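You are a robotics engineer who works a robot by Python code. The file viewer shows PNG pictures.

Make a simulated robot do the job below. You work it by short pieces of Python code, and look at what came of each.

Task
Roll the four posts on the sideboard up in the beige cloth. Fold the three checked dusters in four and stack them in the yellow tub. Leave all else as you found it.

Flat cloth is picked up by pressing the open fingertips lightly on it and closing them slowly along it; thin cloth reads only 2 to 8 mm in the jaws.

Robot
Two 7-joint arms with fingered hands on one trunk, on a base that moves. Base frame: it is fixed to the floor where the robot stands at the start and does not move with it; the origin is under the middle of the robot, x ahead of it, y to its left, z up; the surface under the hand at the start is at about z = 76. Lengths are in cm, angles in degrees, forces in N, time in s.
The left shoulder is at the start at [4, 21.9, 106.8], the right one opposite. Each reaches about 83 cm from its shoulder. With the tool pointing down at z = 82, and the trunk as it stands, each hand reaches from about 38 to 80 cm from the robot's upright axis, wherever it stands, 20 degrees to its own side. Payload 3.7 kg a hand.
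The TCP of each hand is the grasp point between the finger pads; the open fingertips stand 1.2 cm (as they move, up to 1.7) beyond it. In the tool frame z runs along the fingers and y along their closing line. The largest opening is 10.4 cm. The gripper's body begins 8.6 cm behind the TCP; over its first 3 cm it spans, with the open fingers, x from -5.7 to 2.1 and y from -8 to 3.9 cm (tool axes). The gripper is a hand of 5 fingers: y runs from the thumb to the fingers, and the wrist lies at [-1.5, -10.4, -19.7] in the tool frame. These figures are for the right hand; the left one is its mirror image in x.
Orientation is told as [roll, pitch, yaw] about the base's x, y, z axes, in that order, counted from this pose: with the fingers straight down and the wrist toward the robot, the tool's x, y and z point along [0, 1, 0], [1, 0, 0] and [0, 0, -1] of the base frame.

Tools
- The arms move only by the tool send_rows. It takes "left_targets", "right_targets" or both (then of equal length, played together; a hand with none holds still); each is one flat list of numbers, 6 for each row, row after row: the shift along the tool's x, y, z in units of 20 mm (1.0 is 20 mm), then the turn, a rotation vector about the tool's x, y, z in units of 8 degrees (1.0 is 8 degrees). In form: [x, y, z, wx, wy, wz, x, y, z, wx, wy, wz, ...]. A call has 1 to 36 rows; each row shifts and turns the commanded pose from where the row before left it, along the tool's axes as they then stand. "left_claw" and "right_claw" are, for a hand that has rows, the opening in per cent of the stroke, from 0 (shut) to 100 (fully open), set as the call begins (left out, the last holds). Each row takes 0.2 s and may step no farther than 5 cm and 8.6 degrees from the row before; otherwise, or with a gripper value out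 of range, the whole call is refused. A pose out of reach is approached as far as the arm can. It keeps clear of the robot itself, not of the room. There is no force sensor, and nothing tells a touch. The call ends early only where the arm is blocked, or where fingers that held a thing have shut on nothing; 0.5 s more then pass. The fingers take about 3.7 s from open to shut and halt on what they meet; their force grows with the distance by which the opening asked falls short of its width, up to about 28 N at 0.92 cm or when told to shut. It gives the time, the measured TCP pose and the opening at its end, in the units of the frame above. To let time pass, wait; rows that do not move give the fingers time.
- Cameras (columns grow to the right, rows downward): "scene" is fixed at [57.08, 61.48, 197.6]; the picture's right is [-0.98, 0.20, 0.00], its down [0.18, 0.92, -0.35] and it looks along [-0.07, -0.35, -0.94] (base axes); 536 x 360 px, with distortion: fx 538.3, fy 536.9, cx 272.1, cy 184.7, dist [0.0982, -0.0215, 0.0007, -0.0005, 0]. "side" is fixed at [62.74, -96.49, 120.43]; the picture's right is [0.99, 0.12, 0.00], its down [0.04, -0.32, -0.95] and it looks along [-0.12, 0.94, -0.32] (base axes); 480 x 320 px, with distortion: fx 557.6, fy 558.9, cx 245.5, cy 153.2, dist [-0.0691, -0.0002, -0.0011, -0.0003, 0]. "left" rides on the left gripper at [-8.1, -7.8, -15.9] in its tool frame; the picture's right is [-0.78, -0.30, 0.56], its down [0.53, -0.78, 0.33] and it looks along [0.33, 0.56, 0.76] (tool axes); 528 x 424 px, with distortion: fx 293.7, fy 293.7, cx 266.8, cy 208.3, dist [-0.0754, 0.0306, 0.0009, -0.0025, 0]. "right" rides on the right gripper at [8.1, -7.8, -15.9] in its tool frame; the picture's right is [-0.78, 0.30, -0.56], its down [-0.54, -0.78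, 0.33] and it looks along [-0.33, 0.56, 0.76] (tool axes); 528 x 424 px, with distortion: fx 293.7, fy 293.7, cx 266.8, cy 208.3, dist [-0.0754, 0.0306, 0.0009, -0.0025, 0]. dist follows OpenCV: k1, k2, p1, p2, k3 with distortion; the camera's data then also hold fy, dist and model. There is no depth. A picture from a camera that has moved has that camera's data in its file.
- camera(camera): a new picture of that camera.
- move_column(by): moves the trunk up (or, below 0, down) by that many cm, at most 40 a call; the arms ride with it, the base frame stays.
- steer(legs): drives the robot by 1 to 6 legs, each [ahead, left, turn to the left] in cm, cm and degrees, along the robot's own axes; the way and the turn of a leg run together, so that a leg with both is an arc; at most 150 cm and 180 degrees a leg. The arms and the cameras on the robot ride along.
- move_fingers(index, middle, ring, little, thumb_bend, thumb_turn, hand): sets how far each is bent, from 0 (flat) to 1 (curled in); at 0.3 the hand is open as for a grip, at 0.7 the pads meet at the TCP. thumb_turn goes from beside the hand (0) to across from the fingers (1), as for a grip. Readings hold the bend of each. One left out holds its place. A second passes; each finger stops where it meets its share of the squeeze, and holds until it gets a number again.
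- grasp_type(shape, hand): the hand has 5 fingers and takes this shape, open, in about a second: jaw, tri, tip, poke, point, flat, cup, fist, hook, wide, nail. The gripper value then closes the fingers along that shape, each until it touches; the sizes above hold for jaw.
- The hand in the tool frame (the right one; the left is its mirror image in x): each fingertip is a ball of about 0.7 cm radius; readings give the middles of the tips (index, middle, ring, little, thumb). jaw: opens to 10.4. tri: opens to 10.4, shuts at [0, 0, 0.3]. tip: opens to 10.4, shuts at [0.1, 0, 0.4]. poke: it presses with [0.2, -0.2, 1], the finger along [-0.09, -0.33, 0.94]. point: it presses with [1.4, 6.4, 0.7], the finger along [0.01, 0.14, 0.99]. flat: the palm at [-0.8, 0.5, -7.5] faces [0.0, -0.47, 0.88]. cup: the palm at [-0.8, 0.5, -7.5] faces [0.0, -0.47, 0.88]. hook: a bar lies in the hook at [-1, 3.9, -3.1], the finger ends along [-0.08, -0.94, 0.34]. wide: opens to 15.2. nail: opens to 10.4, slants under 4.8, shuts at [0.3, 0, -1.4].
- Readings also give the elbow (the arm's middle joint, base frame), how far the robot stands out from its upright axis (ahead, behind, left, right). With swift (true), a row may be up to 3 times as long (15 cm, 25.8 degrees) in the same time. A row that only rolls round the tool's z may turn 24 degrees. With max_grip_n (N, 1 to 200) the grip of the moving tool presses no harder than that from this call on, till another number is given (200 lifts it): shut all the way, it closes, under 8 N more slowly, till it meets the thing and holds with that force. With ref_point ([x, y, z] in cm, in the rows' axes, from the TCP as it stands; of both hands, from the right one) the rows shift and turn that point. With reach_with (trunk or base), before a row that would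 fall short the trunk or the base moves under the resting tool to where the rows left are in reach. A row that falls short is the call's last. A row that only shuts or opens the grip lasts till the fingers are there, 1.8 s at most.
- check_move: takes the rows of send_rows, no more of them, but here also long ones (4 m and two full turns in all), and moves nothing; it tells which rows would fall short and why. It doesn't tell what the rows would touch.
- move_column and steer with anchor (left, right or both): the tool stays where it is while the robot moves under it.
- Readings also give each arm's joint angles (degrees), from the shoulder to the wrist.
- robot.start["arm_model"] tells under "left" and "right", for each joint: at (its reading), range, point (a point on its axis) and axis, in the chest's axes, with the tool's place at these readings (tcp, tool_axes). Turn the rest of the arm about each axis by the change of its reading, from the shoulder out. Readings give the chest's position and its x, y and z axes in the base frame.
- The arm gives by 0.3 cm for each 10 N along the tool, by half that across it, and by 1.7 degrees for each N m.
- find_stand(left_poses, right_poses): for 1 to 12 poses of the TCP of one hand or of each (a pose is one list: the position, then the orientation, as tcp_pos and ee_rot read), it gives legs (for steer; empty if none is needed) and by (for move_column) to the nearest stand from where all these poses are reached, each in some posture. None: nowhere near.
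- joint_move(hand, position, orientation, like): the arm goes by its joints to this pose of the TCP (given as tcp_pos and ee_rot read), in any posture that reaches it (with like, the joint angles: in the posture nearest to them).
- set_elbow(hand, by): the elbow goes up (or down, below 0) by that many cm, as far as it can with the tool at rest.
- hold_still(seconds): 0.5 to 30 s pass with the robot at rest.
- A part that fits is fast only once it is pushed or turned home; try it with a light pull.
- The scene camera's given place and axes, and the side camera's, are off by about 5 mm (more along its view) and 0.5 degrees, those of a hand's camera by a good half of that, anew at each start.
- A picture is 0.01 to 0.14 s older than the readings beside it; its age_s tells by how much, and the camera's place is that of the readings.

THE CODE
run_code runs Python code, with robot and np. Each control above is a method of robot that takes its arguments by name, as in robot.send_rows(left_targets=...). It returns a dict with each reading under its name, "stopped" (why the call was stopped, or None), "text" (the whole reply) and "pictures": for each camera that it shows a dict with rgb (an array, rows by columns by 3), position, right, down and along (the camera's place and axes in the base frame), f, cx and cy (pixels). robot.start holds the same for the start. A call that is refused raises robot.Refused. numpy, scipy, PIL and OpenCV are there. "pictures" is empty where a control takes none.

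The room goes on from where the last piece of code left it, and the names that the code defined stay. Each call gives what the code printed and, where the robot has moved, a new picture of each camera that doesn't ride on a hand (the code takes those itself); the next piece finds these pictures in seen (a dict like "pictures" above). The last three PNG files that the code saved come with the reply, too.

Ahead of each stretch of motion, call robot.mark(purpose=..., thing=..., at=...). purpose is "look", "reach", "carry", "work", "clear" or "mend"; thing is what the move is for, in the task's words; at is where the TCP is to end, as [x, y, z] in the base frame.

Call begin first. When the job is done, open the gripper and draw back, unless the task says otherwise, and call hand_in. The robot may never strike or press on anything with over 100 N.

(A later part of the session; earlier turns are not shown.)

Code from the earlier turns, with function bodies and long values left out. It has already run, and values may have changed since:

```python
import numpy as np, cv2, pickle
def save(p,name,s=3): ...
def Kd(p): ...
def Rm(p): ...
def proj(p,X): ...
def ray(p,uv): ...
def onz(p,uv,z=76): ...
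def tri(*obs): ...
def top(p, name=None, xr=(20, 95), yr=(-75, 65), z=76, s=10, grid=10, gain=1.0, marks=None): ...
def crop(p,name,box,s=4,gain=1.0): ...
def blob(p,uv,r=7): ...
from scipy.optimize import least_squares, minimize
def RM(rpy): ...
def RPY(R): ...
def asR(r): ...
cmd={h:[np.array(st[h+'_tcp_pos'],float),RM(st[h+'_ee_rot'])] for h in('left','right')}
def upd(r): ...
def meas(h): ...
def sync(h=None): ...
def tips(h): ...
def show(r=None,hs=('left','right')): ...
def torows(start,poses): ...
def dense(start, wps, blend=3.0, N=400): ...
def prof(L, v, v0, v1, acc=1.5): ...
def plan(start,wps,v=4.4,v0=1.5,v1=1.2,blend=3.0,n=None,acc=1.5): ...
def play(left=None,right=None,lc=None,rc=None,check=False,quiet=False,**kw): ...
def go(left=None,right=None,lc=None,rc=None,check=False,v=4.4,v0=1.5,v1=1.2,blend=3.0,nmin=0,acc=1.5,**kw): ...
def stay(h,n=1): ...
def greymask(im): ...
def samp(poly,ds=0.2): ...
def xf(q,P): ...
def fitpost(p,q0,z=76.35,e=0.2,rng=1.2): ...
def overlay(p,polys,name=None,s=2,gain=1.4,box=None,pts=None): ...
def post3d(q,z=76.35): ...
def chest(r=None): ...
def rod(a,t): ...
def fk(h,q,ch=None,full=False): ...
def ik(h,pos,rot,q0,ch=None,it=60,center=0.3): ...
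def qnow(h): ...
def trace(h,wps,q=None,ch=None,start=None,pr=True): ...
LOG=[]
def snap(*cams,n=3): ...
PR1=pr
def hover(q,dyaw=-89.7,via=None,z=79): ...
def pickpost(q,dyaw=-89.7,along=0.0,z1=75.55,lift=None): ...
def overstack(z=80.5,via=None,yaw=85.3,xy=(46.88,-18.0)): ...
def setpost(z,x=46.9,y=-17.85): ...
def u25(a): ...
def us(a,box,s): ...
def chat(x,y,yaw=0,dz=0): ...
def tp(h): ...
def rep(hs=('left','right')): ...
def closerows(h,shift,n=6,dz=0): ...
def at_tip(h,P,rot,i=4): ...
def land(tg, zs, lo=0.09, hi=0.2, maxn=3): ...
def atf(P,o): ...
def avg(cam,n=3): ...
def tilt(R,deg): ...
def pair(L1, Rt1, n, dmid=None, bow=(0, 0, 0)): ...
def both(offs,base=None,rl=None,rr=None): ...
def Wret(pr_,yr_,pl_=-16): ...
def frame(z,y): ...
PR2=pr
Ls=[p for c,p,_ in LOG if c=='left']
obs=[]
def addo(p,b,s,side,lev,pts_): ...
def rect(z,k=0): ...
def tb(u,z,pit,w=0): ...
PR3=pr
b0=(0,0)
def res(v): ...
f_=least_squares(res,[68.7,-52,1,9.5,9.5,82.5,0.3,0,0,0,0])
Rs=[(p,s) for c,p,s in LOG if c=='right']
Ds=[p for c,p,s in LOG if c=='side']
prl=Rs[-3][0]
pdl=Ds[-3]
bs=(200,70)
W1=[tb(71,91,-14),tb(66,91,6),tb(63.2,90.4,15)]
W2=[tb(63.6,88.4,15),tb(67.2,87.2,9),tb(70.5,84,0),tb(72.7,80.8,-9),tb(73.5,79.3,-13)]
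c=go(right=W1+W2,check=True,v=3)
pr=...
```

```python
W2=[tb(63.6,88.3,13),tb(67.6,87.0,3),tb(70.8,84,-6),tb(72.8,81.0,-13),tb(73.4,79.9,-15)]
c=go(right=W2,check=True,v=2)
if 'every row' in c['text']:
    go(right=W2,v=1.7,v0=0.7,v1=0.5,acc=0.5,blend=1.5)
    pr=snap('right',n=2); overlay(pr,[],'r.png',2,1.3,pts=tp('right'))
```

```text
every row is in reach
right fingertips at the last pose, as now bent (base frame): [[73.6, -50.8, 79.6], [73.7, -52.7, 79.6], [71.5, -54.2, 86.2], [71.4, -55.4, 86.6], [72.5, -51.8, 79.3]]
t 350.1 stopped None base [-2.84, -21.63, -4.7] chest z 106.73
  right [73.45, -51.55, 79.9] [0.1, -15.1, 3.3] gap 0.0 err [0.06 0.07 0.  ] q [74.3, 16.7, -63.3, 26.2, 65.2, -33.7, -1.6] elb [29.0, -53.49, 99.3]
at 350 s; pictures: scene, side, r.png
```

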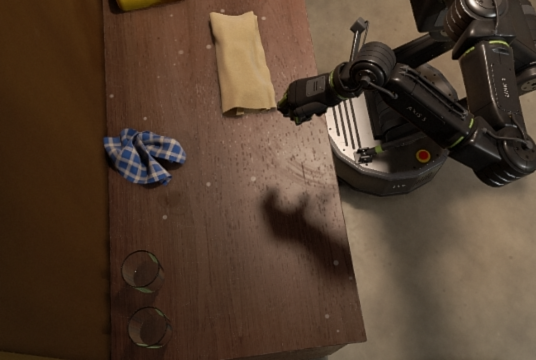

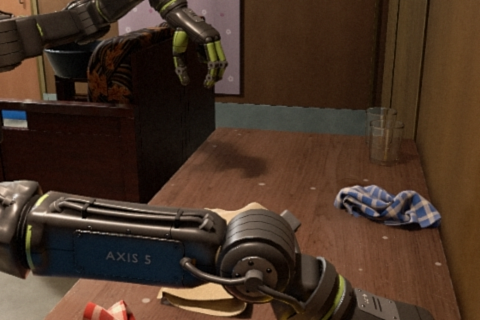

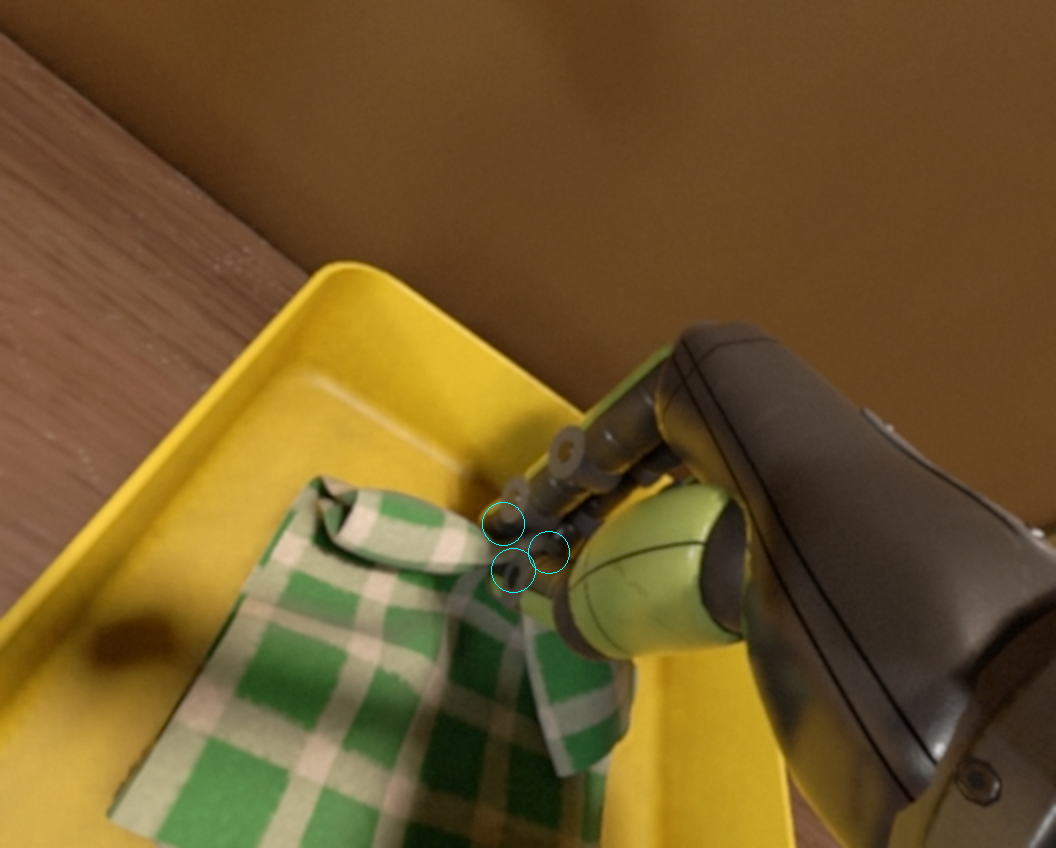

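```python
robot.mark(purpose='clear',thing='green duster',at=[73.4,-51.6,79.7])
p,R=cmd['right']
play(right=[(p+[0,0,-0.4],R)]*7,rc=32)
pr=snap('right',n=2); overlay(pr,[],'r.png',2,1.3,pts=tp('right')); print([onz(pr,us(uv,b0,2),77.3).round(1) for uv in[(108,818),(315,478),(600,820)]])
```

```text
t 351.5 stopped None base [-2.84, -21.63, -4.7] chest z 106.73
  right [73.46, -51.55, 79.55] [0.1, -15.1, 3.3] gap 3.43 err [0.07 0.07 0.05] q [74.2, 16.3, -63.0, 25.4, 65.5, -33.3, -2.4] elb [29.0, -53.28, 99.18]
[array([ 63.2, -45.3,  77.3]), array([ 72.6, -45.1,  77.3]), array([ 67.3, -57.9,  77.3])]
at 352 s; pictures: scene, side, r.png
```

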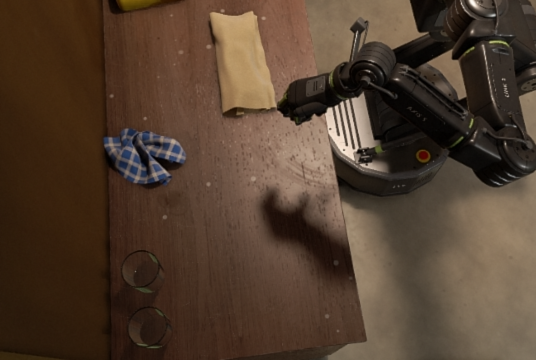

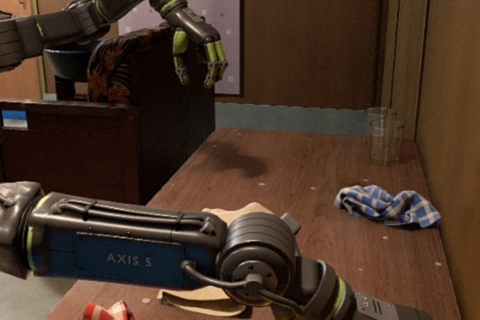

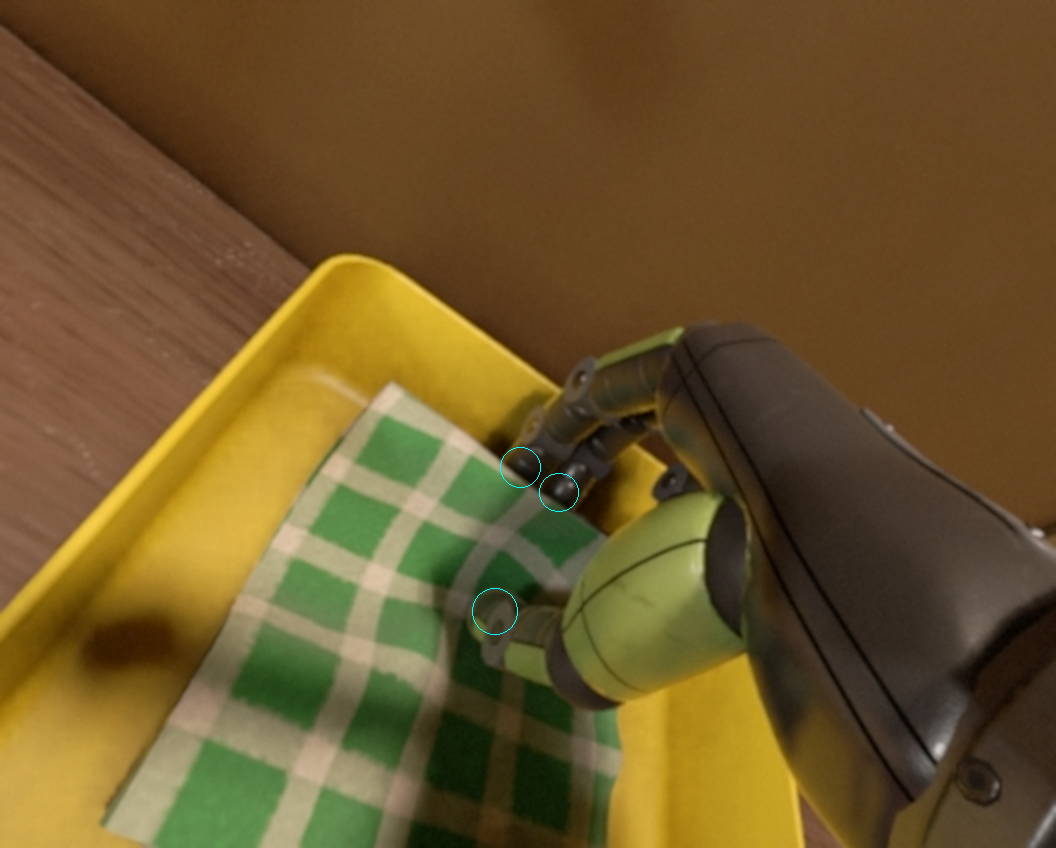

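```python
go(right=[tb(73.6,82,-15),tb(71,90,-10),([60,-50,97],[0,0,0])],v=3.5,v0=0.7,v1=2.0,acc=0.8,blend=2)
pr=snap('right',n=1); overlay(pr,[],'r0.png',2,1.3,pts=tp('right')); PRa=pr
robot.mark(purpose='reach',thing='red duster',at=[41,-44,96])
go(right=[([41,-44,96],[0,0,-5])],v=4.0,v0=2.0,v1=1.0)
pr,pd=snap('right','side',n=3); overlay(pr,[],'r.png',2,1.3,pts=tp('right')); PRb=pr
```

```text
t 354.0 stopped None base [-2.84, -21.63, -4.7] chest z 106.57
  right [59.97, -49.89, 97.01] [-0.3, -0.1, -0.2] gap 3.43 err [-0.03  0.11  0.01] q [88.8, 37.3, -67.6, 73.6, 64.1, -78.0, 29.0] elb [24.5, -63.5, 106.78]
t 355.9 stopped None base [-2.84, -21.63, -4.7] chest z 106.78
  right [41.03, -43.95, 95.99] [-0.1, 0.0, -4.8] gap 3.43 err [ 0.03  0.05 -0.01] q [85.2, 52.8, -65.0, 124.4, 64.5, -95.4, 65.2] elb [18.31, -69.52, 105.91]
at 356 s; pictures: scene, side, r0.png, r.png
```

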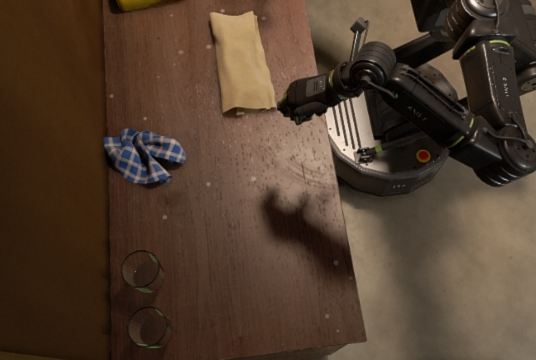

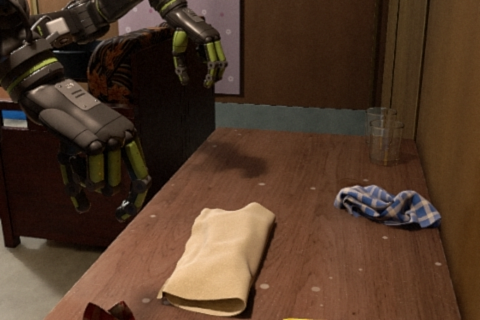

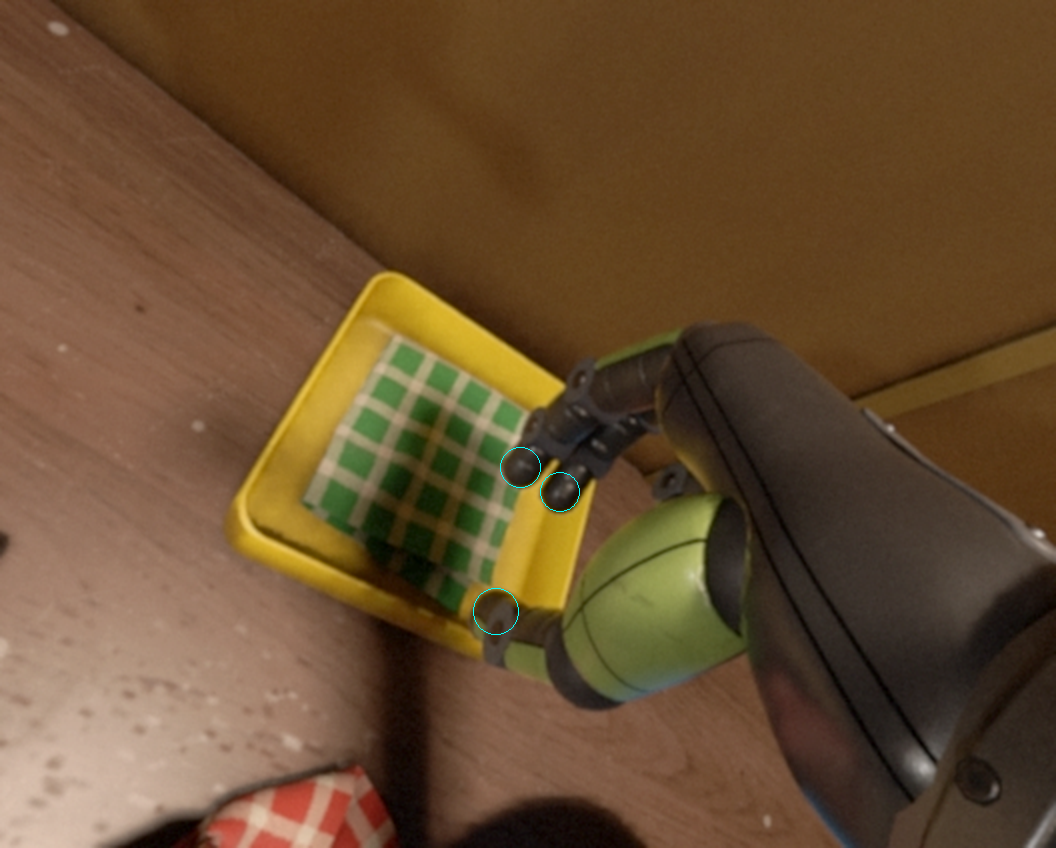

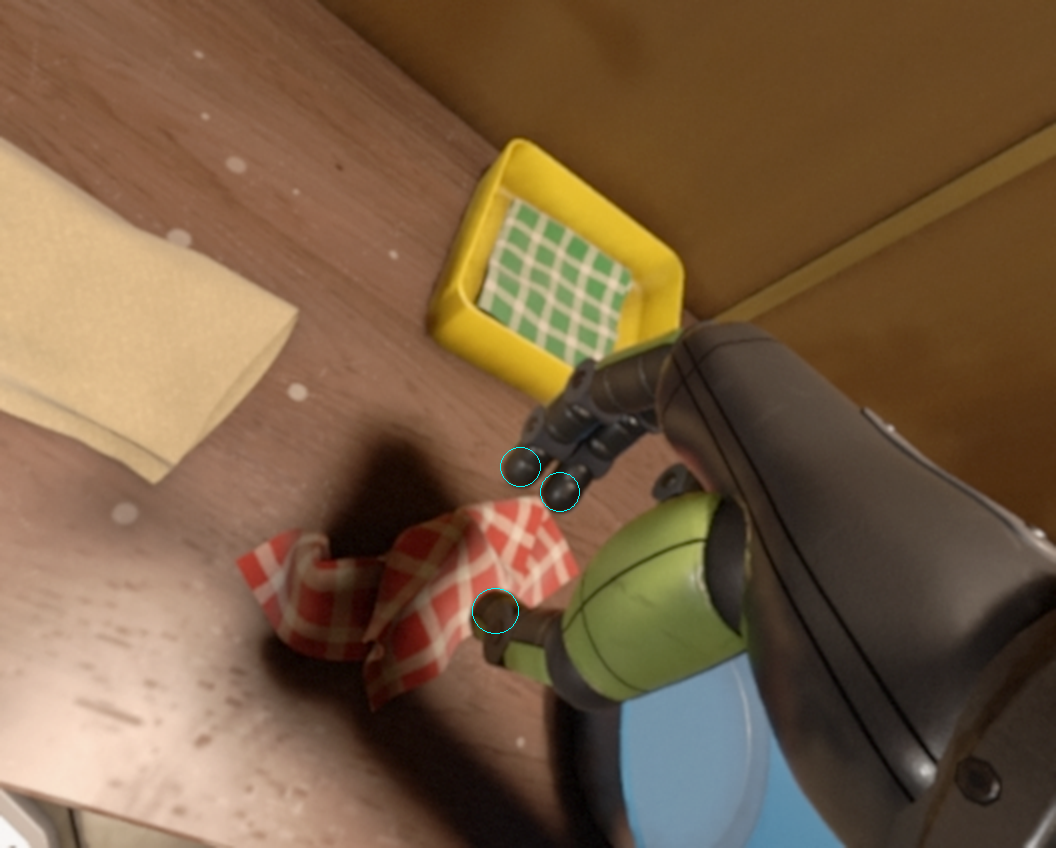

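```python
crop(PRb,'r.png',(105,235,305,370),6,1.6)
c0=proj(PR1,np.array([43,-50,78])); b1r=(int(c0[0])-85,int(c0[1])-60,int(c0[0])+85,int(c0[1])+60); print(b1r); crop(PR1,'t.png',b1r,7,1.4)
crop(pd,'s.png',(60,280,160,320),10,2.2)
for uv in [(237,562),(373,708),(580,572),(538,497),(365,640)]: print(uv,[onz(PRb,us(uv,b0,2),z).round(1) for z in(76.4,79)])
```

```text
(98, 203, 268, 323)
(237, 562) [array([ 40.7, -37.7,  76.4]), array([ 40.2, -37.5,  79. ])]
(373, 708) [array([ 36. , -47.9,  76.4]), array([ 35.8, -47. ,  79. ])]
(580, 572) [array([ 49. , -60.1,  76.4]), array([ 47.9, -58.3,  79. ])]
(538, 497) [array([ 53. , -54.9,  76.4]), array([ 51.6, -53.5,  79. ])]
(365, 640) [array([ 39.3, -46.1,  76.4]), array([ 38.9, -45.3,  79. ])]
at 356 s; pictures: r.png, t.png, s.png
```

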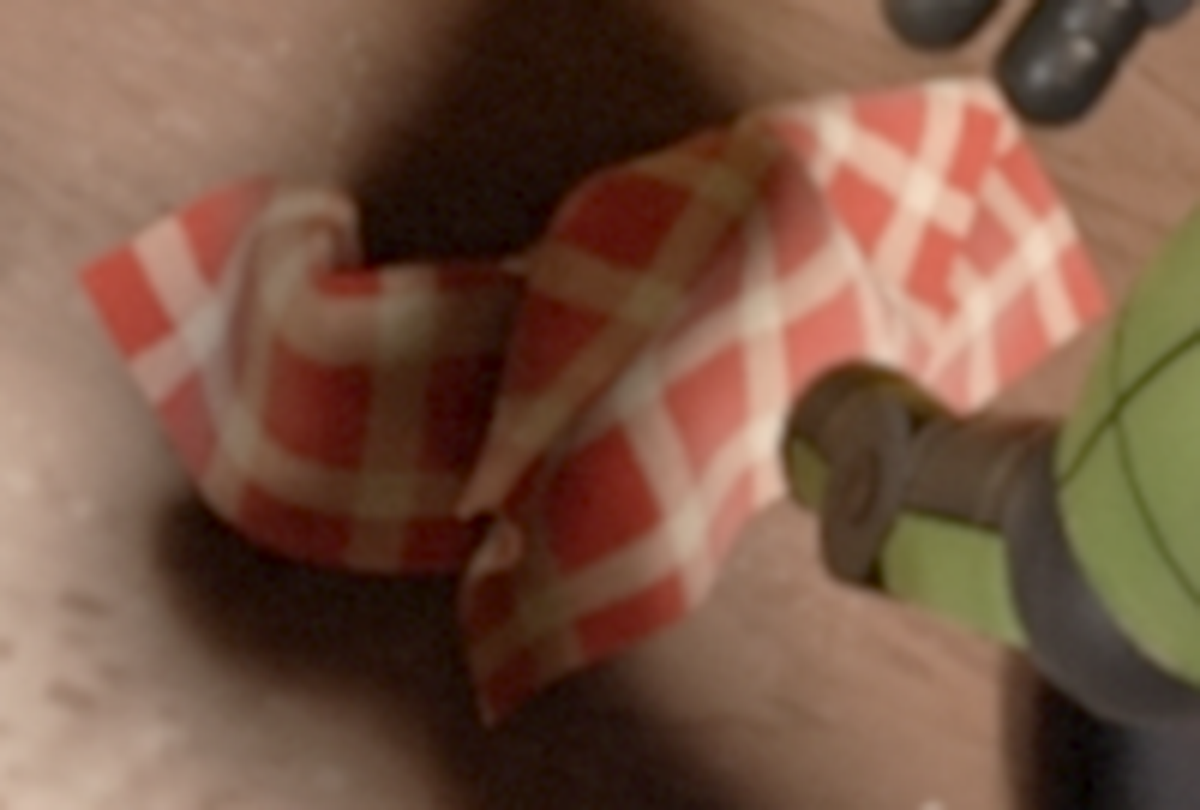

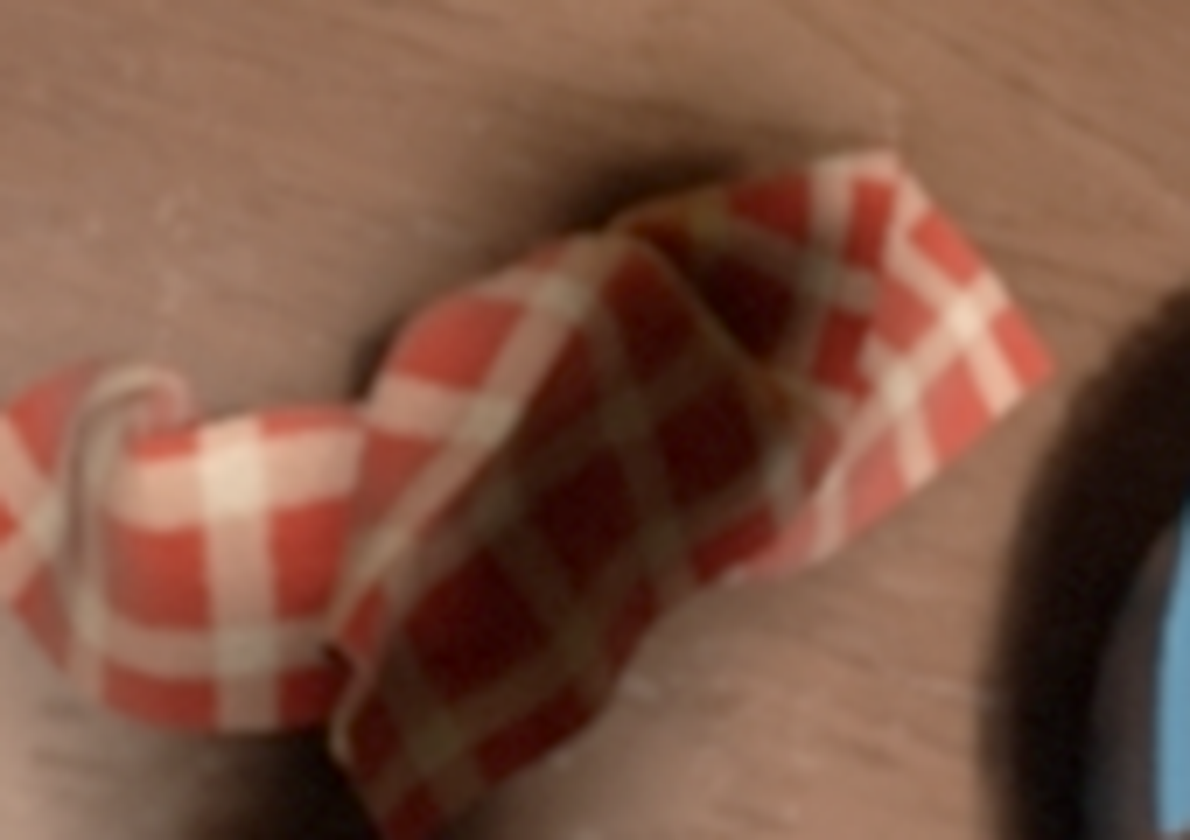

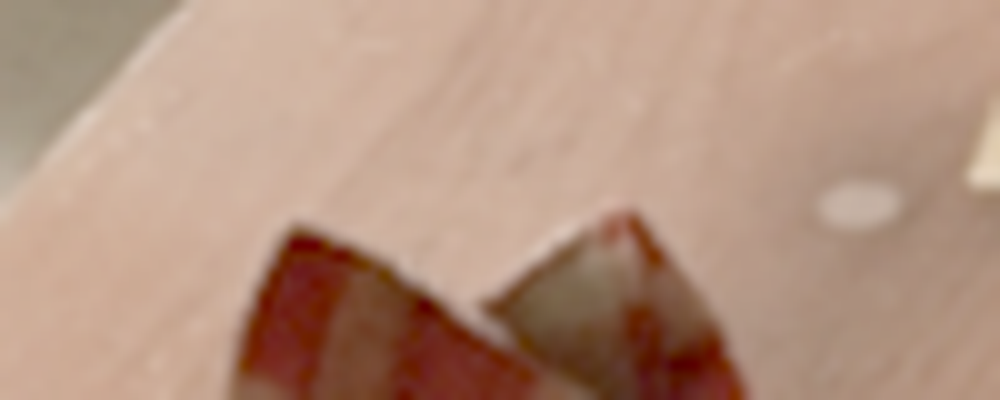

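```python
crop(PR1,'t.png',(100,150,528,424),2.6,1.3); crop(Ls[75],'l.png',(430,130,528,220),8,1.2); crop(PRb,'r.png',(260,310,440,424),5,1.2)
for uv in [(89.5,302.3),(122.5,300.7)]: print([onz(pd,np.array(uv),z).round(1) for z in(76.4,78,80,82)])
```

```text
[array([ 33.2, -34.2,  76.4]), array([ 34.3, -36.5,  78. ]), array([ 35.6, -39.3,  80. ]), array([ 37. , -42.1,  82. ])]
[array([ 37.6, -33.2,  76.4]), array([ 38.5, -35.5,  78. ]), array([ 39.7, -38.4,  80. ]), array([ 40.8, -41.2,  82. ])]
at 356 s; pictures: t.png, l.png, r.png
```

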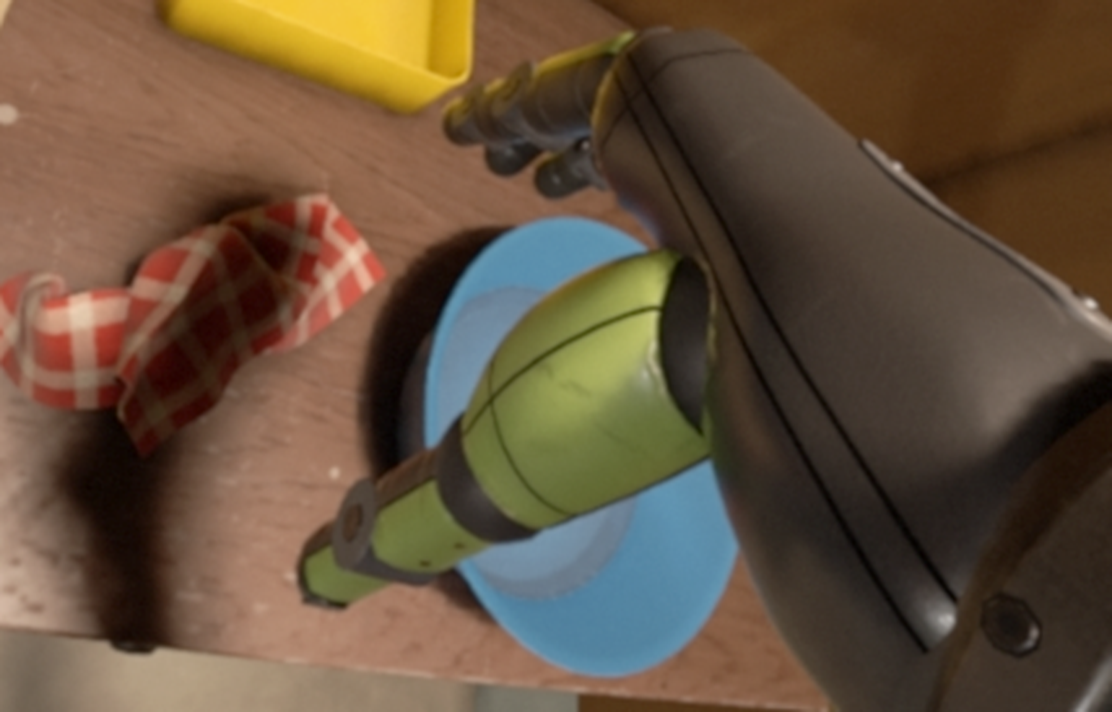

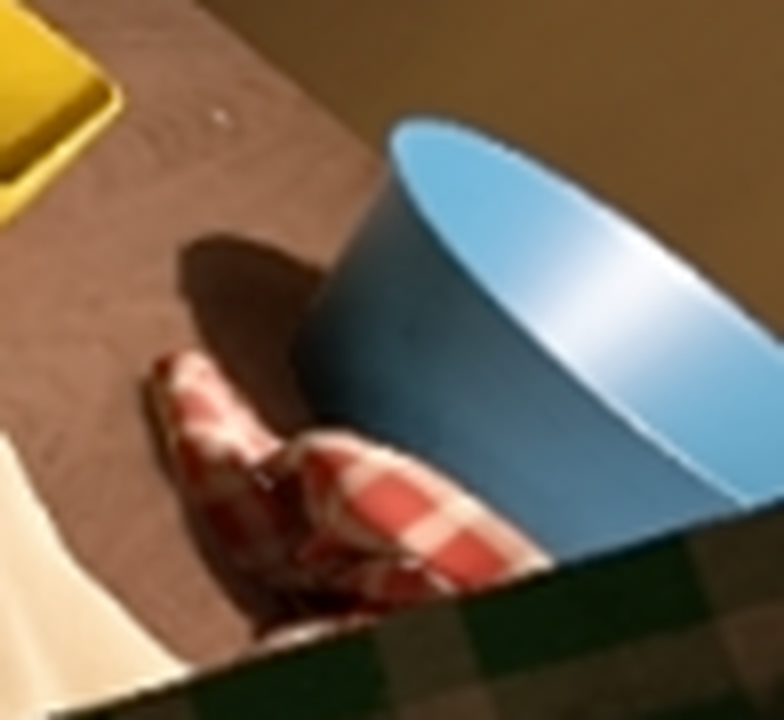

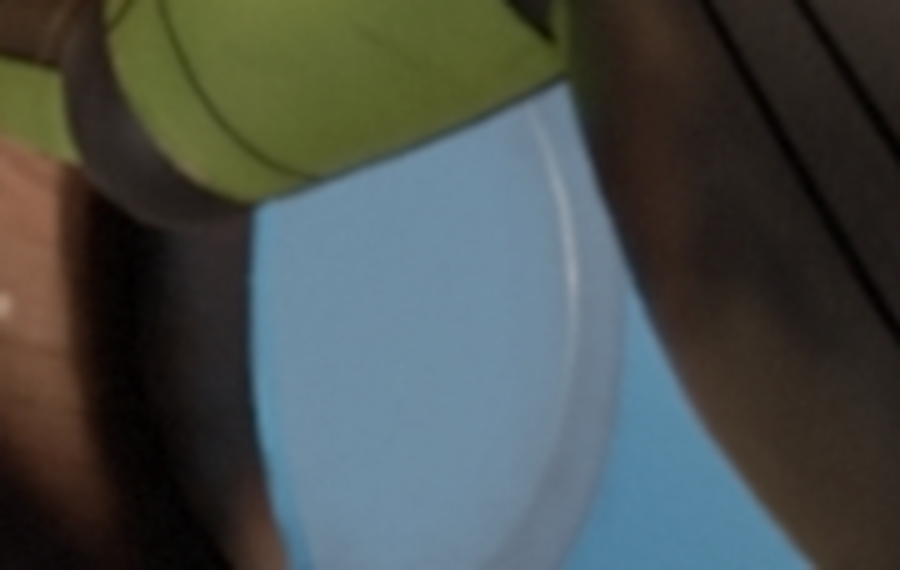

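```python
ob=[(PR1,us(q,(100,150),2.6)) for q in[(425,400),(440,310),(490,245),(570,216),(640,243),(737,550),(700,630),(620,676),(540,658),(480,598)]]+[(PRb,us(q,(260,310),5)) for q in[(250,230),(250,360),(285,560)]]+[(Ls[75],us(q,(430,130),8)) for q in[(392,150),(470,270),(600,390),(740,500),(480,135),(620,222),(770,335)]]
def res(v):
    return [np.linalg.norm(onz(p,uv,v[3])[:2]-v[:2])-v[2] for p,uv in ob]
f_=least_squares(lambda v:[x*(0.3 if i>=13 else 1) for i,x in enumerate(res(v))],[40,-72,11,85]); print(f_.x.round(1),np.round(res(f_.x),1)); BOWL=f_.x
top(PRb,'t.png',xr=(28,60),yr=(-68,-30),z=76.5,s=28,grid=5,gain=1.6)
```

```text
[ 39.1 -72.4  12.9  84.5] [-0.1  0.2 -0.1 -0.1 -0.1  0.2  0.2 -0.1 -0.1 -0.2  0.5  0.2 -0.3 -0.1 -0.3 -0.7  0.   0.7 -0.5 -0.6]
at 356 s; pictures: t.png
```

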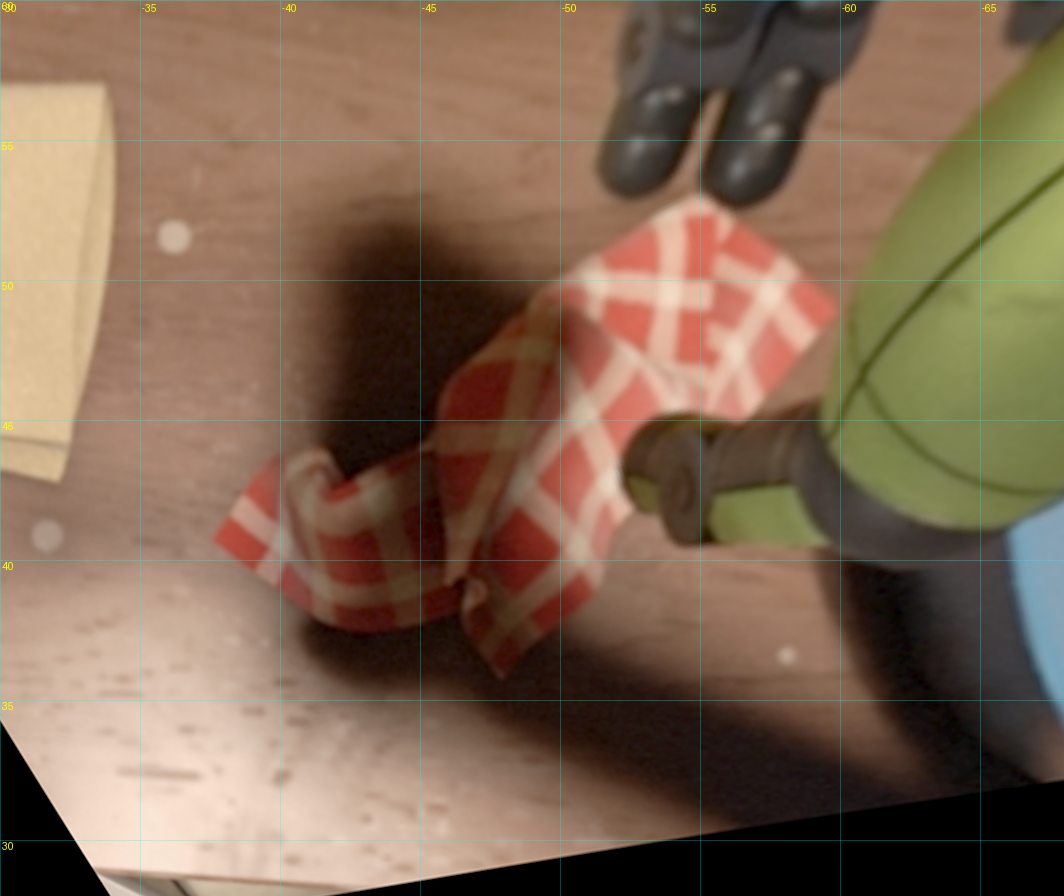

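```python
robot.mark(purpose='reach',thing='red duster',at=[39,-33,90])
W=dict(left=[([40,-12,96],[0,0,-30]),([39,-33,90],[0,0,-42])],right=[([54,-57,97],[0,0,45])])
trace('left',W['left']); trace('right',W['right']); c=go(**W,check=True)
if 'every row' in c['text']:
    go(**W,v=4.4,v1=1.0)
    pl,pr,pd=snap('left','right','side',n=3); overlay(pl,[],'l.png',2,1.4,pts=tp('left')); overlay(pr,[],'r.png',2,1.4,pts=tp('right'))
```

```text
left [ 40 -12  96] [  0.   0. -30.] q [ 99.  53. -80. 128.  76. -76.  51.] err 0.0 elb [ 25.  23. 110.] wr [ 32.  -5. 116.]
left [ 39 -33  90] [  0.   0. -42.] q [ 93.  16. -88. 110.  62. -72.  61.] err 0.0 elb [ 34.   4. 109.] wr [ 32. -25. 110.]
right [ 54 -57  97] [ 0.  0. 45.] q [ 88.  48. -65.  65.  99. -80. -34.] err 0.0 elb [ 20. -68. 107.] wr [ 48. -65. 117.]
every row is in reach
left fingertips at the last pose, as now bent (base frame): [[40.3, -35.4, 89.7], [41.5, -34.0, 89.7], [40.1, -30.6, 95.5], [40.8, -29.7, 96.2], [37.0, -31.1, 89.7]]
right fingertips at the last pose, as now bent (base frame): [[55.1, -54.6, 96.7], [56.3, -56.0, 96.7], [55.3, -59.2, 102.6], [56.0, -60.1, 103.3], [52.2, -58.7, 96.7]]
t 359.7 stopped None base [-2.84, -21.63, -4.7] chest z 106.69
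  left [38.97, -32.99, 90.0] [0.1, 0.0, -42.1] gap 3.91 err [-0.03  0.01  0.  ] q [91.3, 16.2, -85.4, 110.5, 61.2, -74.3, 60.1] elb [34.48, 4.39, 107.59]
  right [54.08, -57.02, 97.01] [0.0, -0.3, 44.9] gap 3.43 err [ 0.08 -0.02  0.01] q [85.0, 47.9, -58.9, 65.8, 95.5, -82.0, -32.7] elb [20.4, -67.78, 105.79]
at 360 s; pictures: scene, side, l.png, r.png
```

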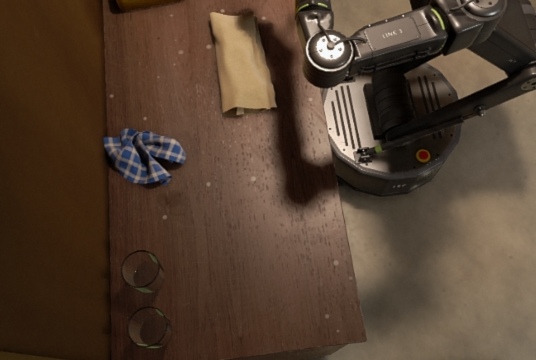

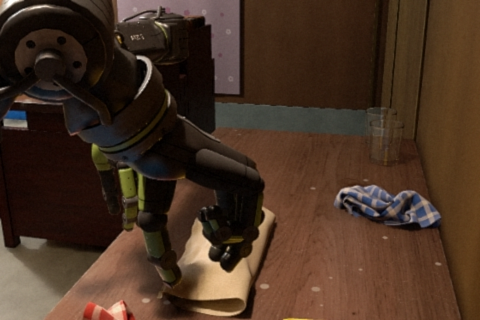

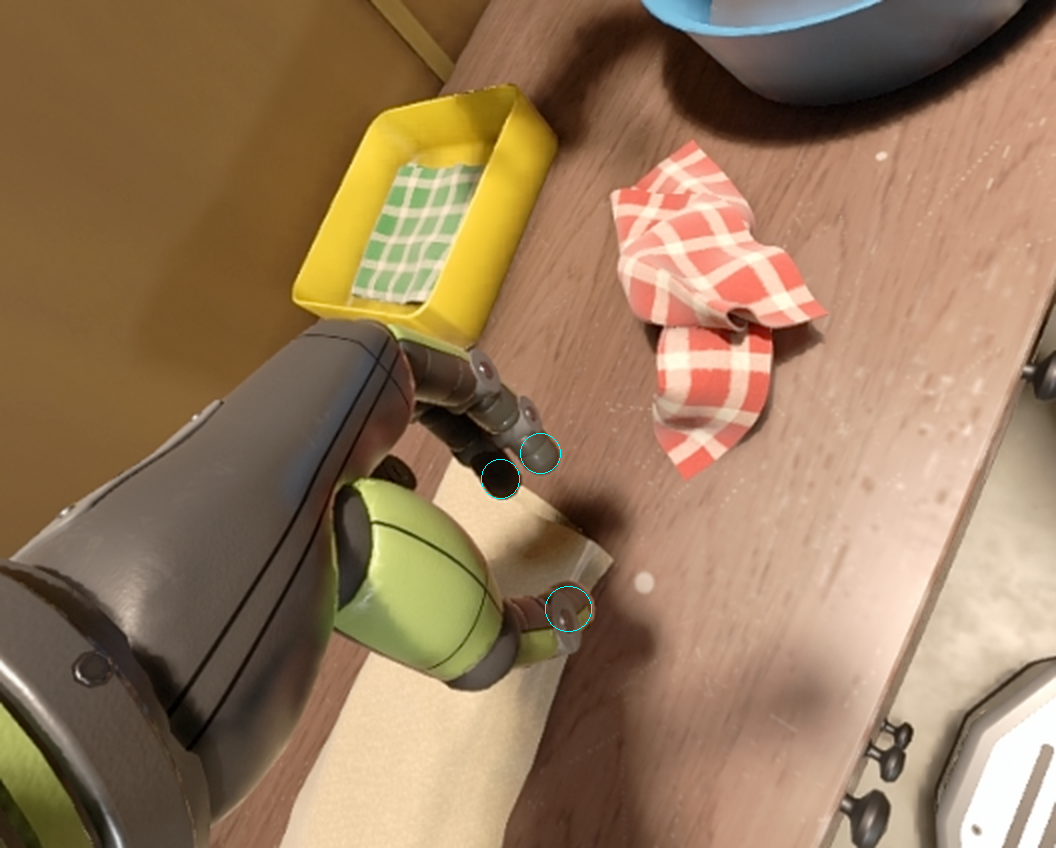

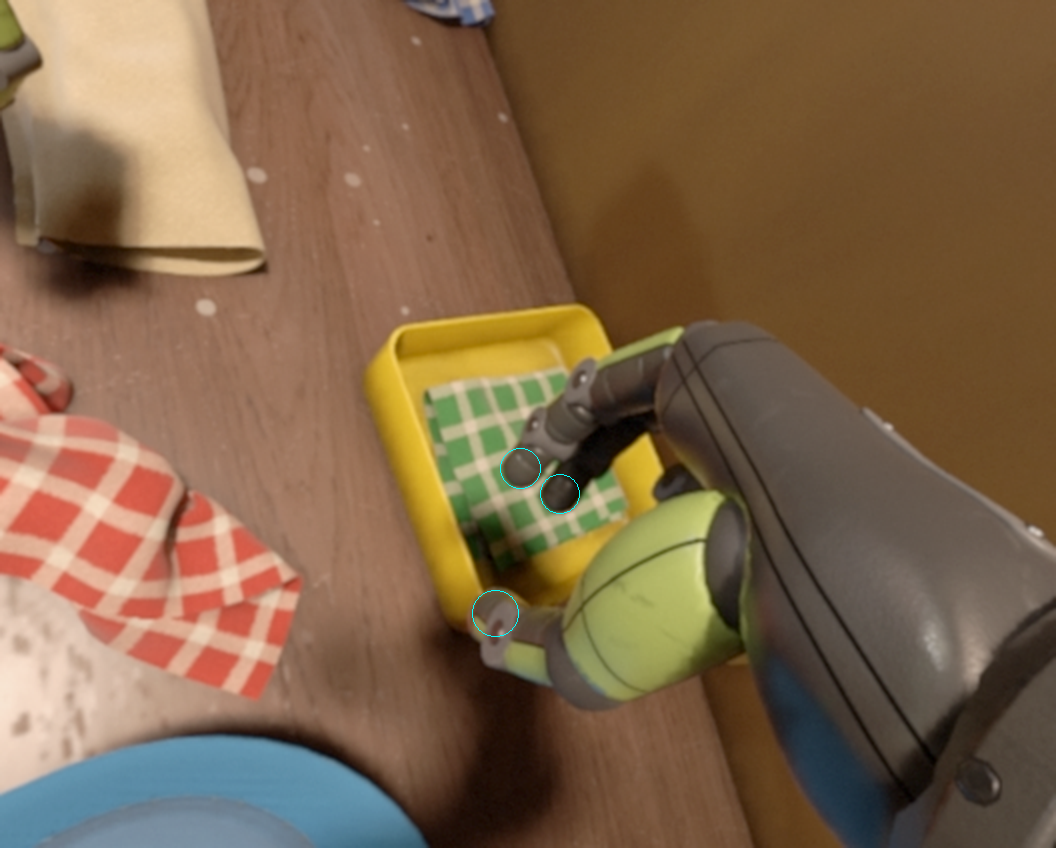

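```python
crop(pl,'l.png',(295,60,425,250),6,1.2); crop(pr,'r.png',(0,160,165,360),6,1.3)
for n,a,b in [('P',(686,478),(237,562)),('R',(828,313),(373,708)),('Q',(692,141),(580,572)),('S',(611,192),(538,497)),('loop',(742,322),(365,640))]:
    print(n,tri((pl,us(a,b0,2)),(PRb,us(b,b0,2))))
print('Q',tri((pl,us((692,141),b0,2)),(pr,us((259,699),b0,2))),'S',tri((pl,us((611,192),b0,2)),(pr,us((302,579),b0,2))))
top(pl,'t.png',xr=(28,60),yr=(-68,-30),z=76.5,s=28,grid=5,gain=1.2)
```

```text
P (array([ 40.65, -37.8 ,  76.57]), [0.11, 0.11])
R (array([ 35.78, -47.25,  78.55]), [0.11, 0.11])
Q (array([ 49.72, -61.54,  74.6 ]), [0.19, 0.19])
S (array([ 51.78, -54.21,  78.42]), [0.44, 0.44])
loop (array([ 38.34, -44.57,  81.94]), [0.21, 0.21])
Q (array([ 48.62, -60.42,  76.09]), [0.0, 0.0]) S (array([ 52.11, -55.06,  77.86]), [0.01, 0.01])
at 360 s; pictures: l.png, r.png, t.png
```

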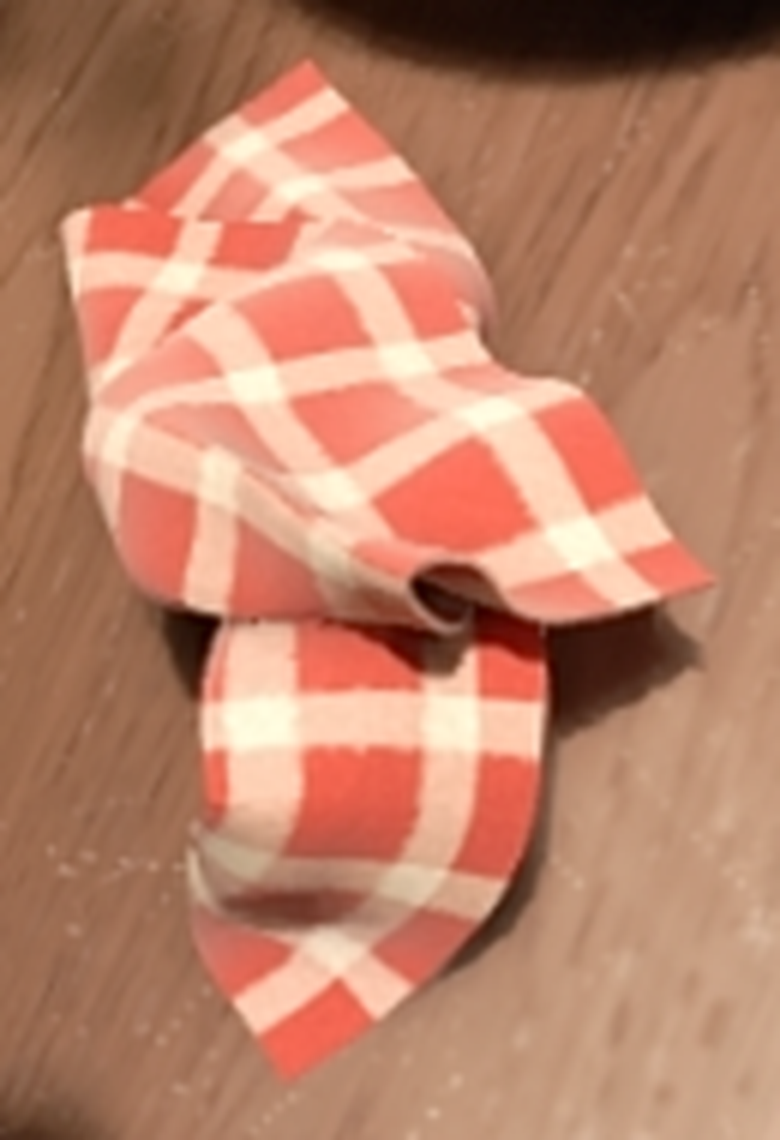

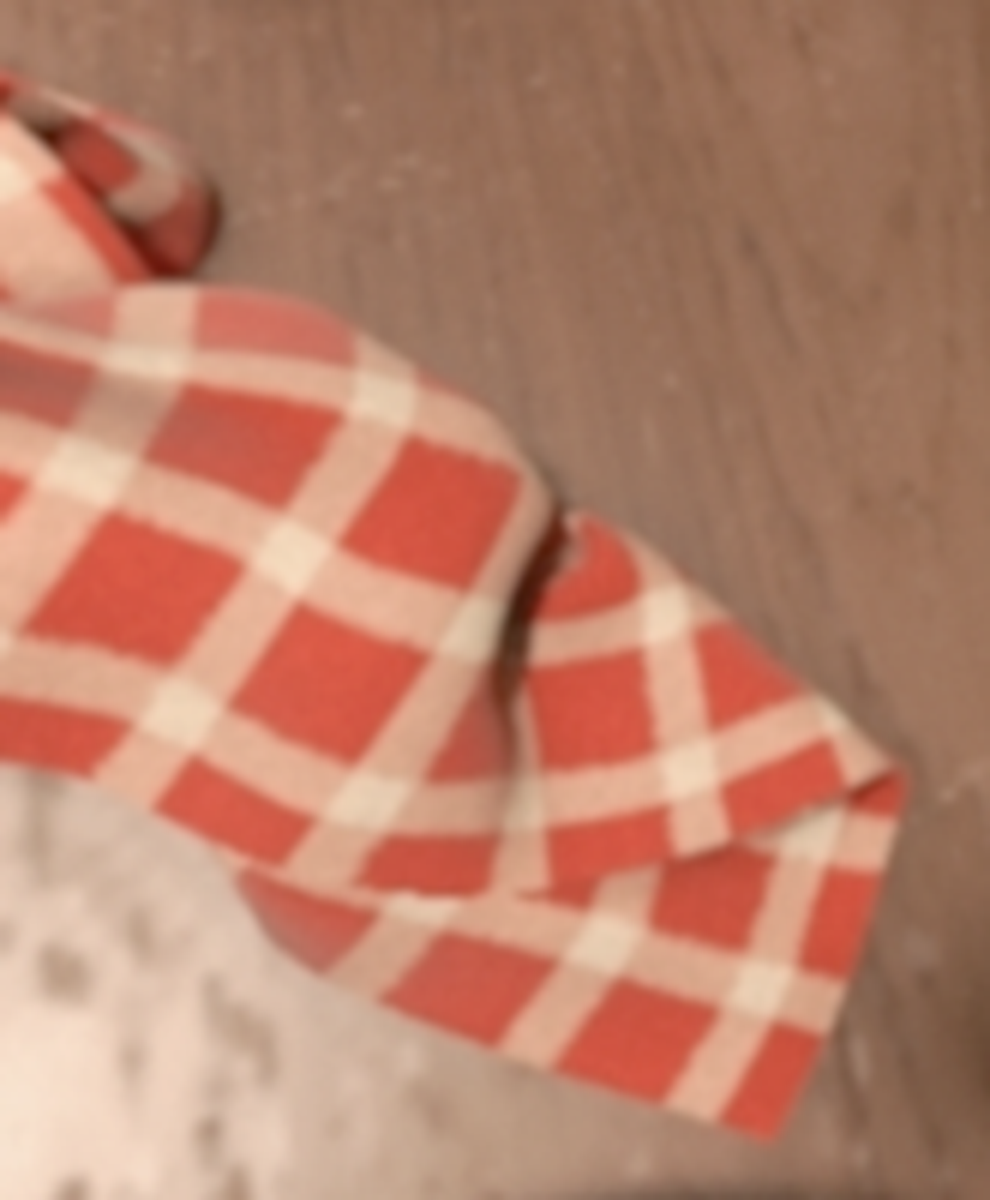

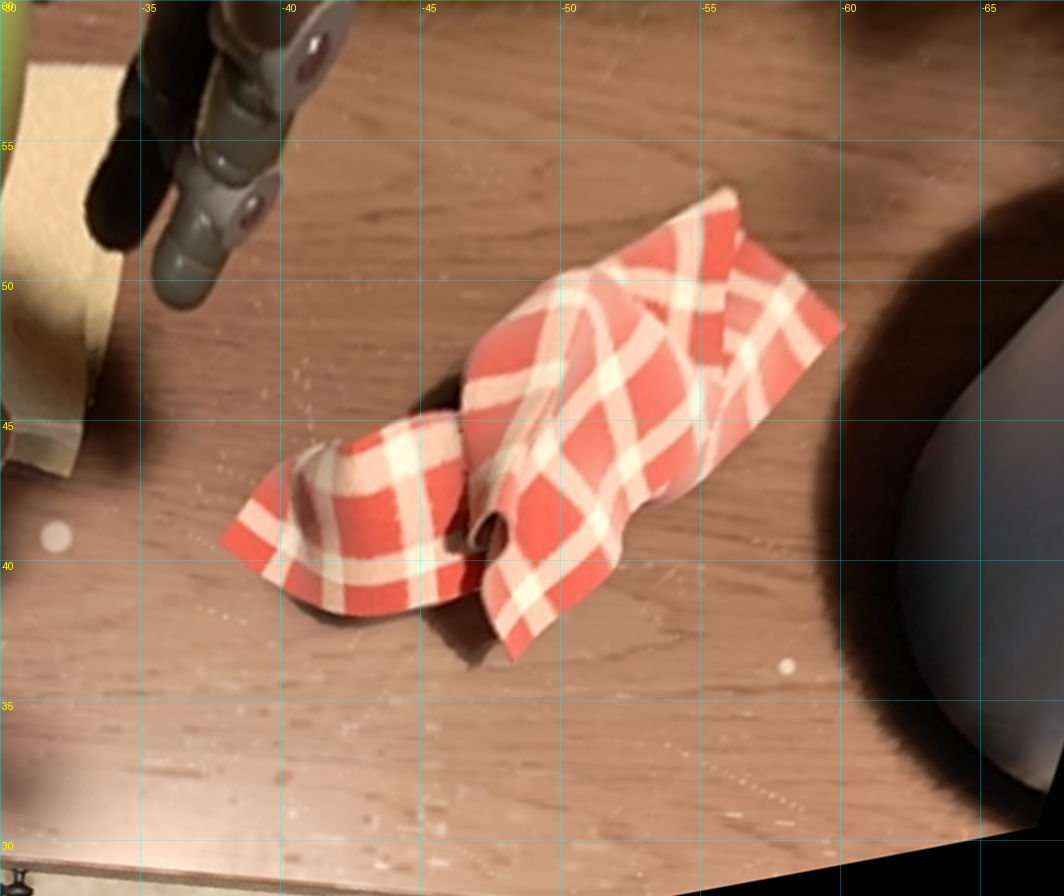

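```python
bl=(295,60);br=(105,235)
for n,a,b in [('tip',(714,583),(490,725)),('11',(578,545),(530,607)),('12',(488,412),(688,530)),('eRS1',(652,515),(555,675)),('eRS2',(575,388),(700,595)),('22',(335,485),(632,385)),('13',(400,358),(765,440)),('eRO',(545,625),(460,610))]:
    print(n,tri((pl,us(a,bl,6)),(PRb,us(b,br,6))))
```

```text
tip (array([ 35.65, -47.11,  78.89]), [0.02, 0.02])
11 (array([ 37.49, -46.73,  80.23]), [0.15, 0.15])
12 (array([ 39.68, -49.11,  80.2 ]), [0.06, 0.06])
eRS1 (array([ 36.65, -47.68,  79.76]), [0.07, 0.07])
eRS2 (array([ 38.81, -50.24,  79.17]), [0.11, 0.11])
22 (array([ 41.51, -46.94,  81.05]), [0.19, 0.19])
13 (array([ 41.86, -50.35,  79.74]), [0.09, 0.09])
eRO (array([ 37.05, -44.96,  81.42]), [0.06, 0.06])
at 360 s; pictures: none, as the robot has not moved
```

```python
G=np.array([37.3,-47.0,80.0])
for ya in(-50,-42):
    Rl=RM([0,-42,ya]); T=G-Rl[:,2]*0.35
    W=[(T-Rl[:,2]*4.5+[0,0,-0.6],Rl),(T,Rl)]; trace('left',W); c=go(left=W,check=True)
```

```text
left [ 35.2 -44.5  83. ] [  0. -42. -50.] q [ 45.   9. -82. 113. -17. -55.  64.] err 0.0 elb [26.  1. 85.] wr [ 23. -27.  91.]
left [ 37.1 -46.8  80.3] [ -0. -42. -50.] q [ 40.   5. -78. 103. -19. -47.  60.] err 0.0 elb [24. -1. 83.] wr [ 25. -30.  88.]
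every row is in reach
left fingertips at the last pose, as now bent (base frame): [[37.8, -49.0, 81.8], [39.2, -47.8, 81.8], [36.3, -42.0, 83.9], [36.9, -40.8, 84.3], [35.9, -45.4, 78.2]]
left [ 34.9 -44.8  83. ] [  0. -42. -42.] q [ 42.   4. -83. 112. -24. -65.  65.] err 0.0 elb [25. -2. 83.] wr [ 20. -30.  91.]
left [ 37.1 -46.8  80.3] [  0. -42. -42.] q [ 37.   1. -78. 102. -27. -56.  62.] err 0.0 elb [22. -3. 82.] wr [ 23. -32.  88.]
every row is in reach
left fingertips at the last pose, as now bent (base frame): [[38.0, -48.9, 81.8], [39.3, -47.6, 81.8], [35.6, -42.2, 83.9], [36.0, -40.9, 84.3], [35.7, -45.6, 78.2]]
at 360 s; pictures: scene, side
```

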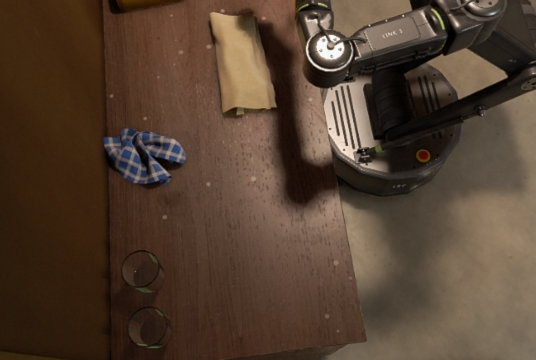

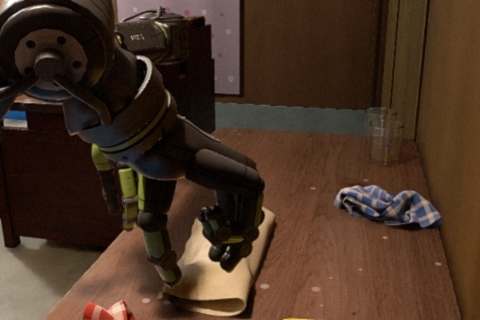

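```python
Rl=RM([0,-42,-50]); G=np.array([37.65,-47.1,79.7]); T=G-Rl[:,2]*0.35
robot.mark(purpose='reach',thing='red duster',at=[float(x) for x in T])
go(left=[([35.5,-40,87],[0,-28,-47]),(T-Rl[:,2]*4.2+[0,0,-0.6],Rl)],v=3.2,v1=0.8,lc=34)
pl2=snap('left',n=2); overlay(pl2,[],'l.png',4,1.3,box=(200,130,420,370),pts=tp('left')); print(tips('left')[[0,1,4]].round(2))
```

```text
t 362.4 stopped None base [-2.84, -21.63, -4.7] chest z 106.66
  left [35.58, -44.7, 82.45] [-0.3, -41.8, -49.9] gap 3.24 err [-0.11  0.07 -0.03] q [64.1, 8.6, -99.7, 111.3, -17.5, -60.0, 86.7] elb [31.52, 0.49, 92.59]
[[ 36.34 -46.88  83.8 ]
 [ 37.66 -45.79  83.82]
 [ 34.58 -43.44  80.58]]
at 362 s; pictures: scene, side, l.png
```

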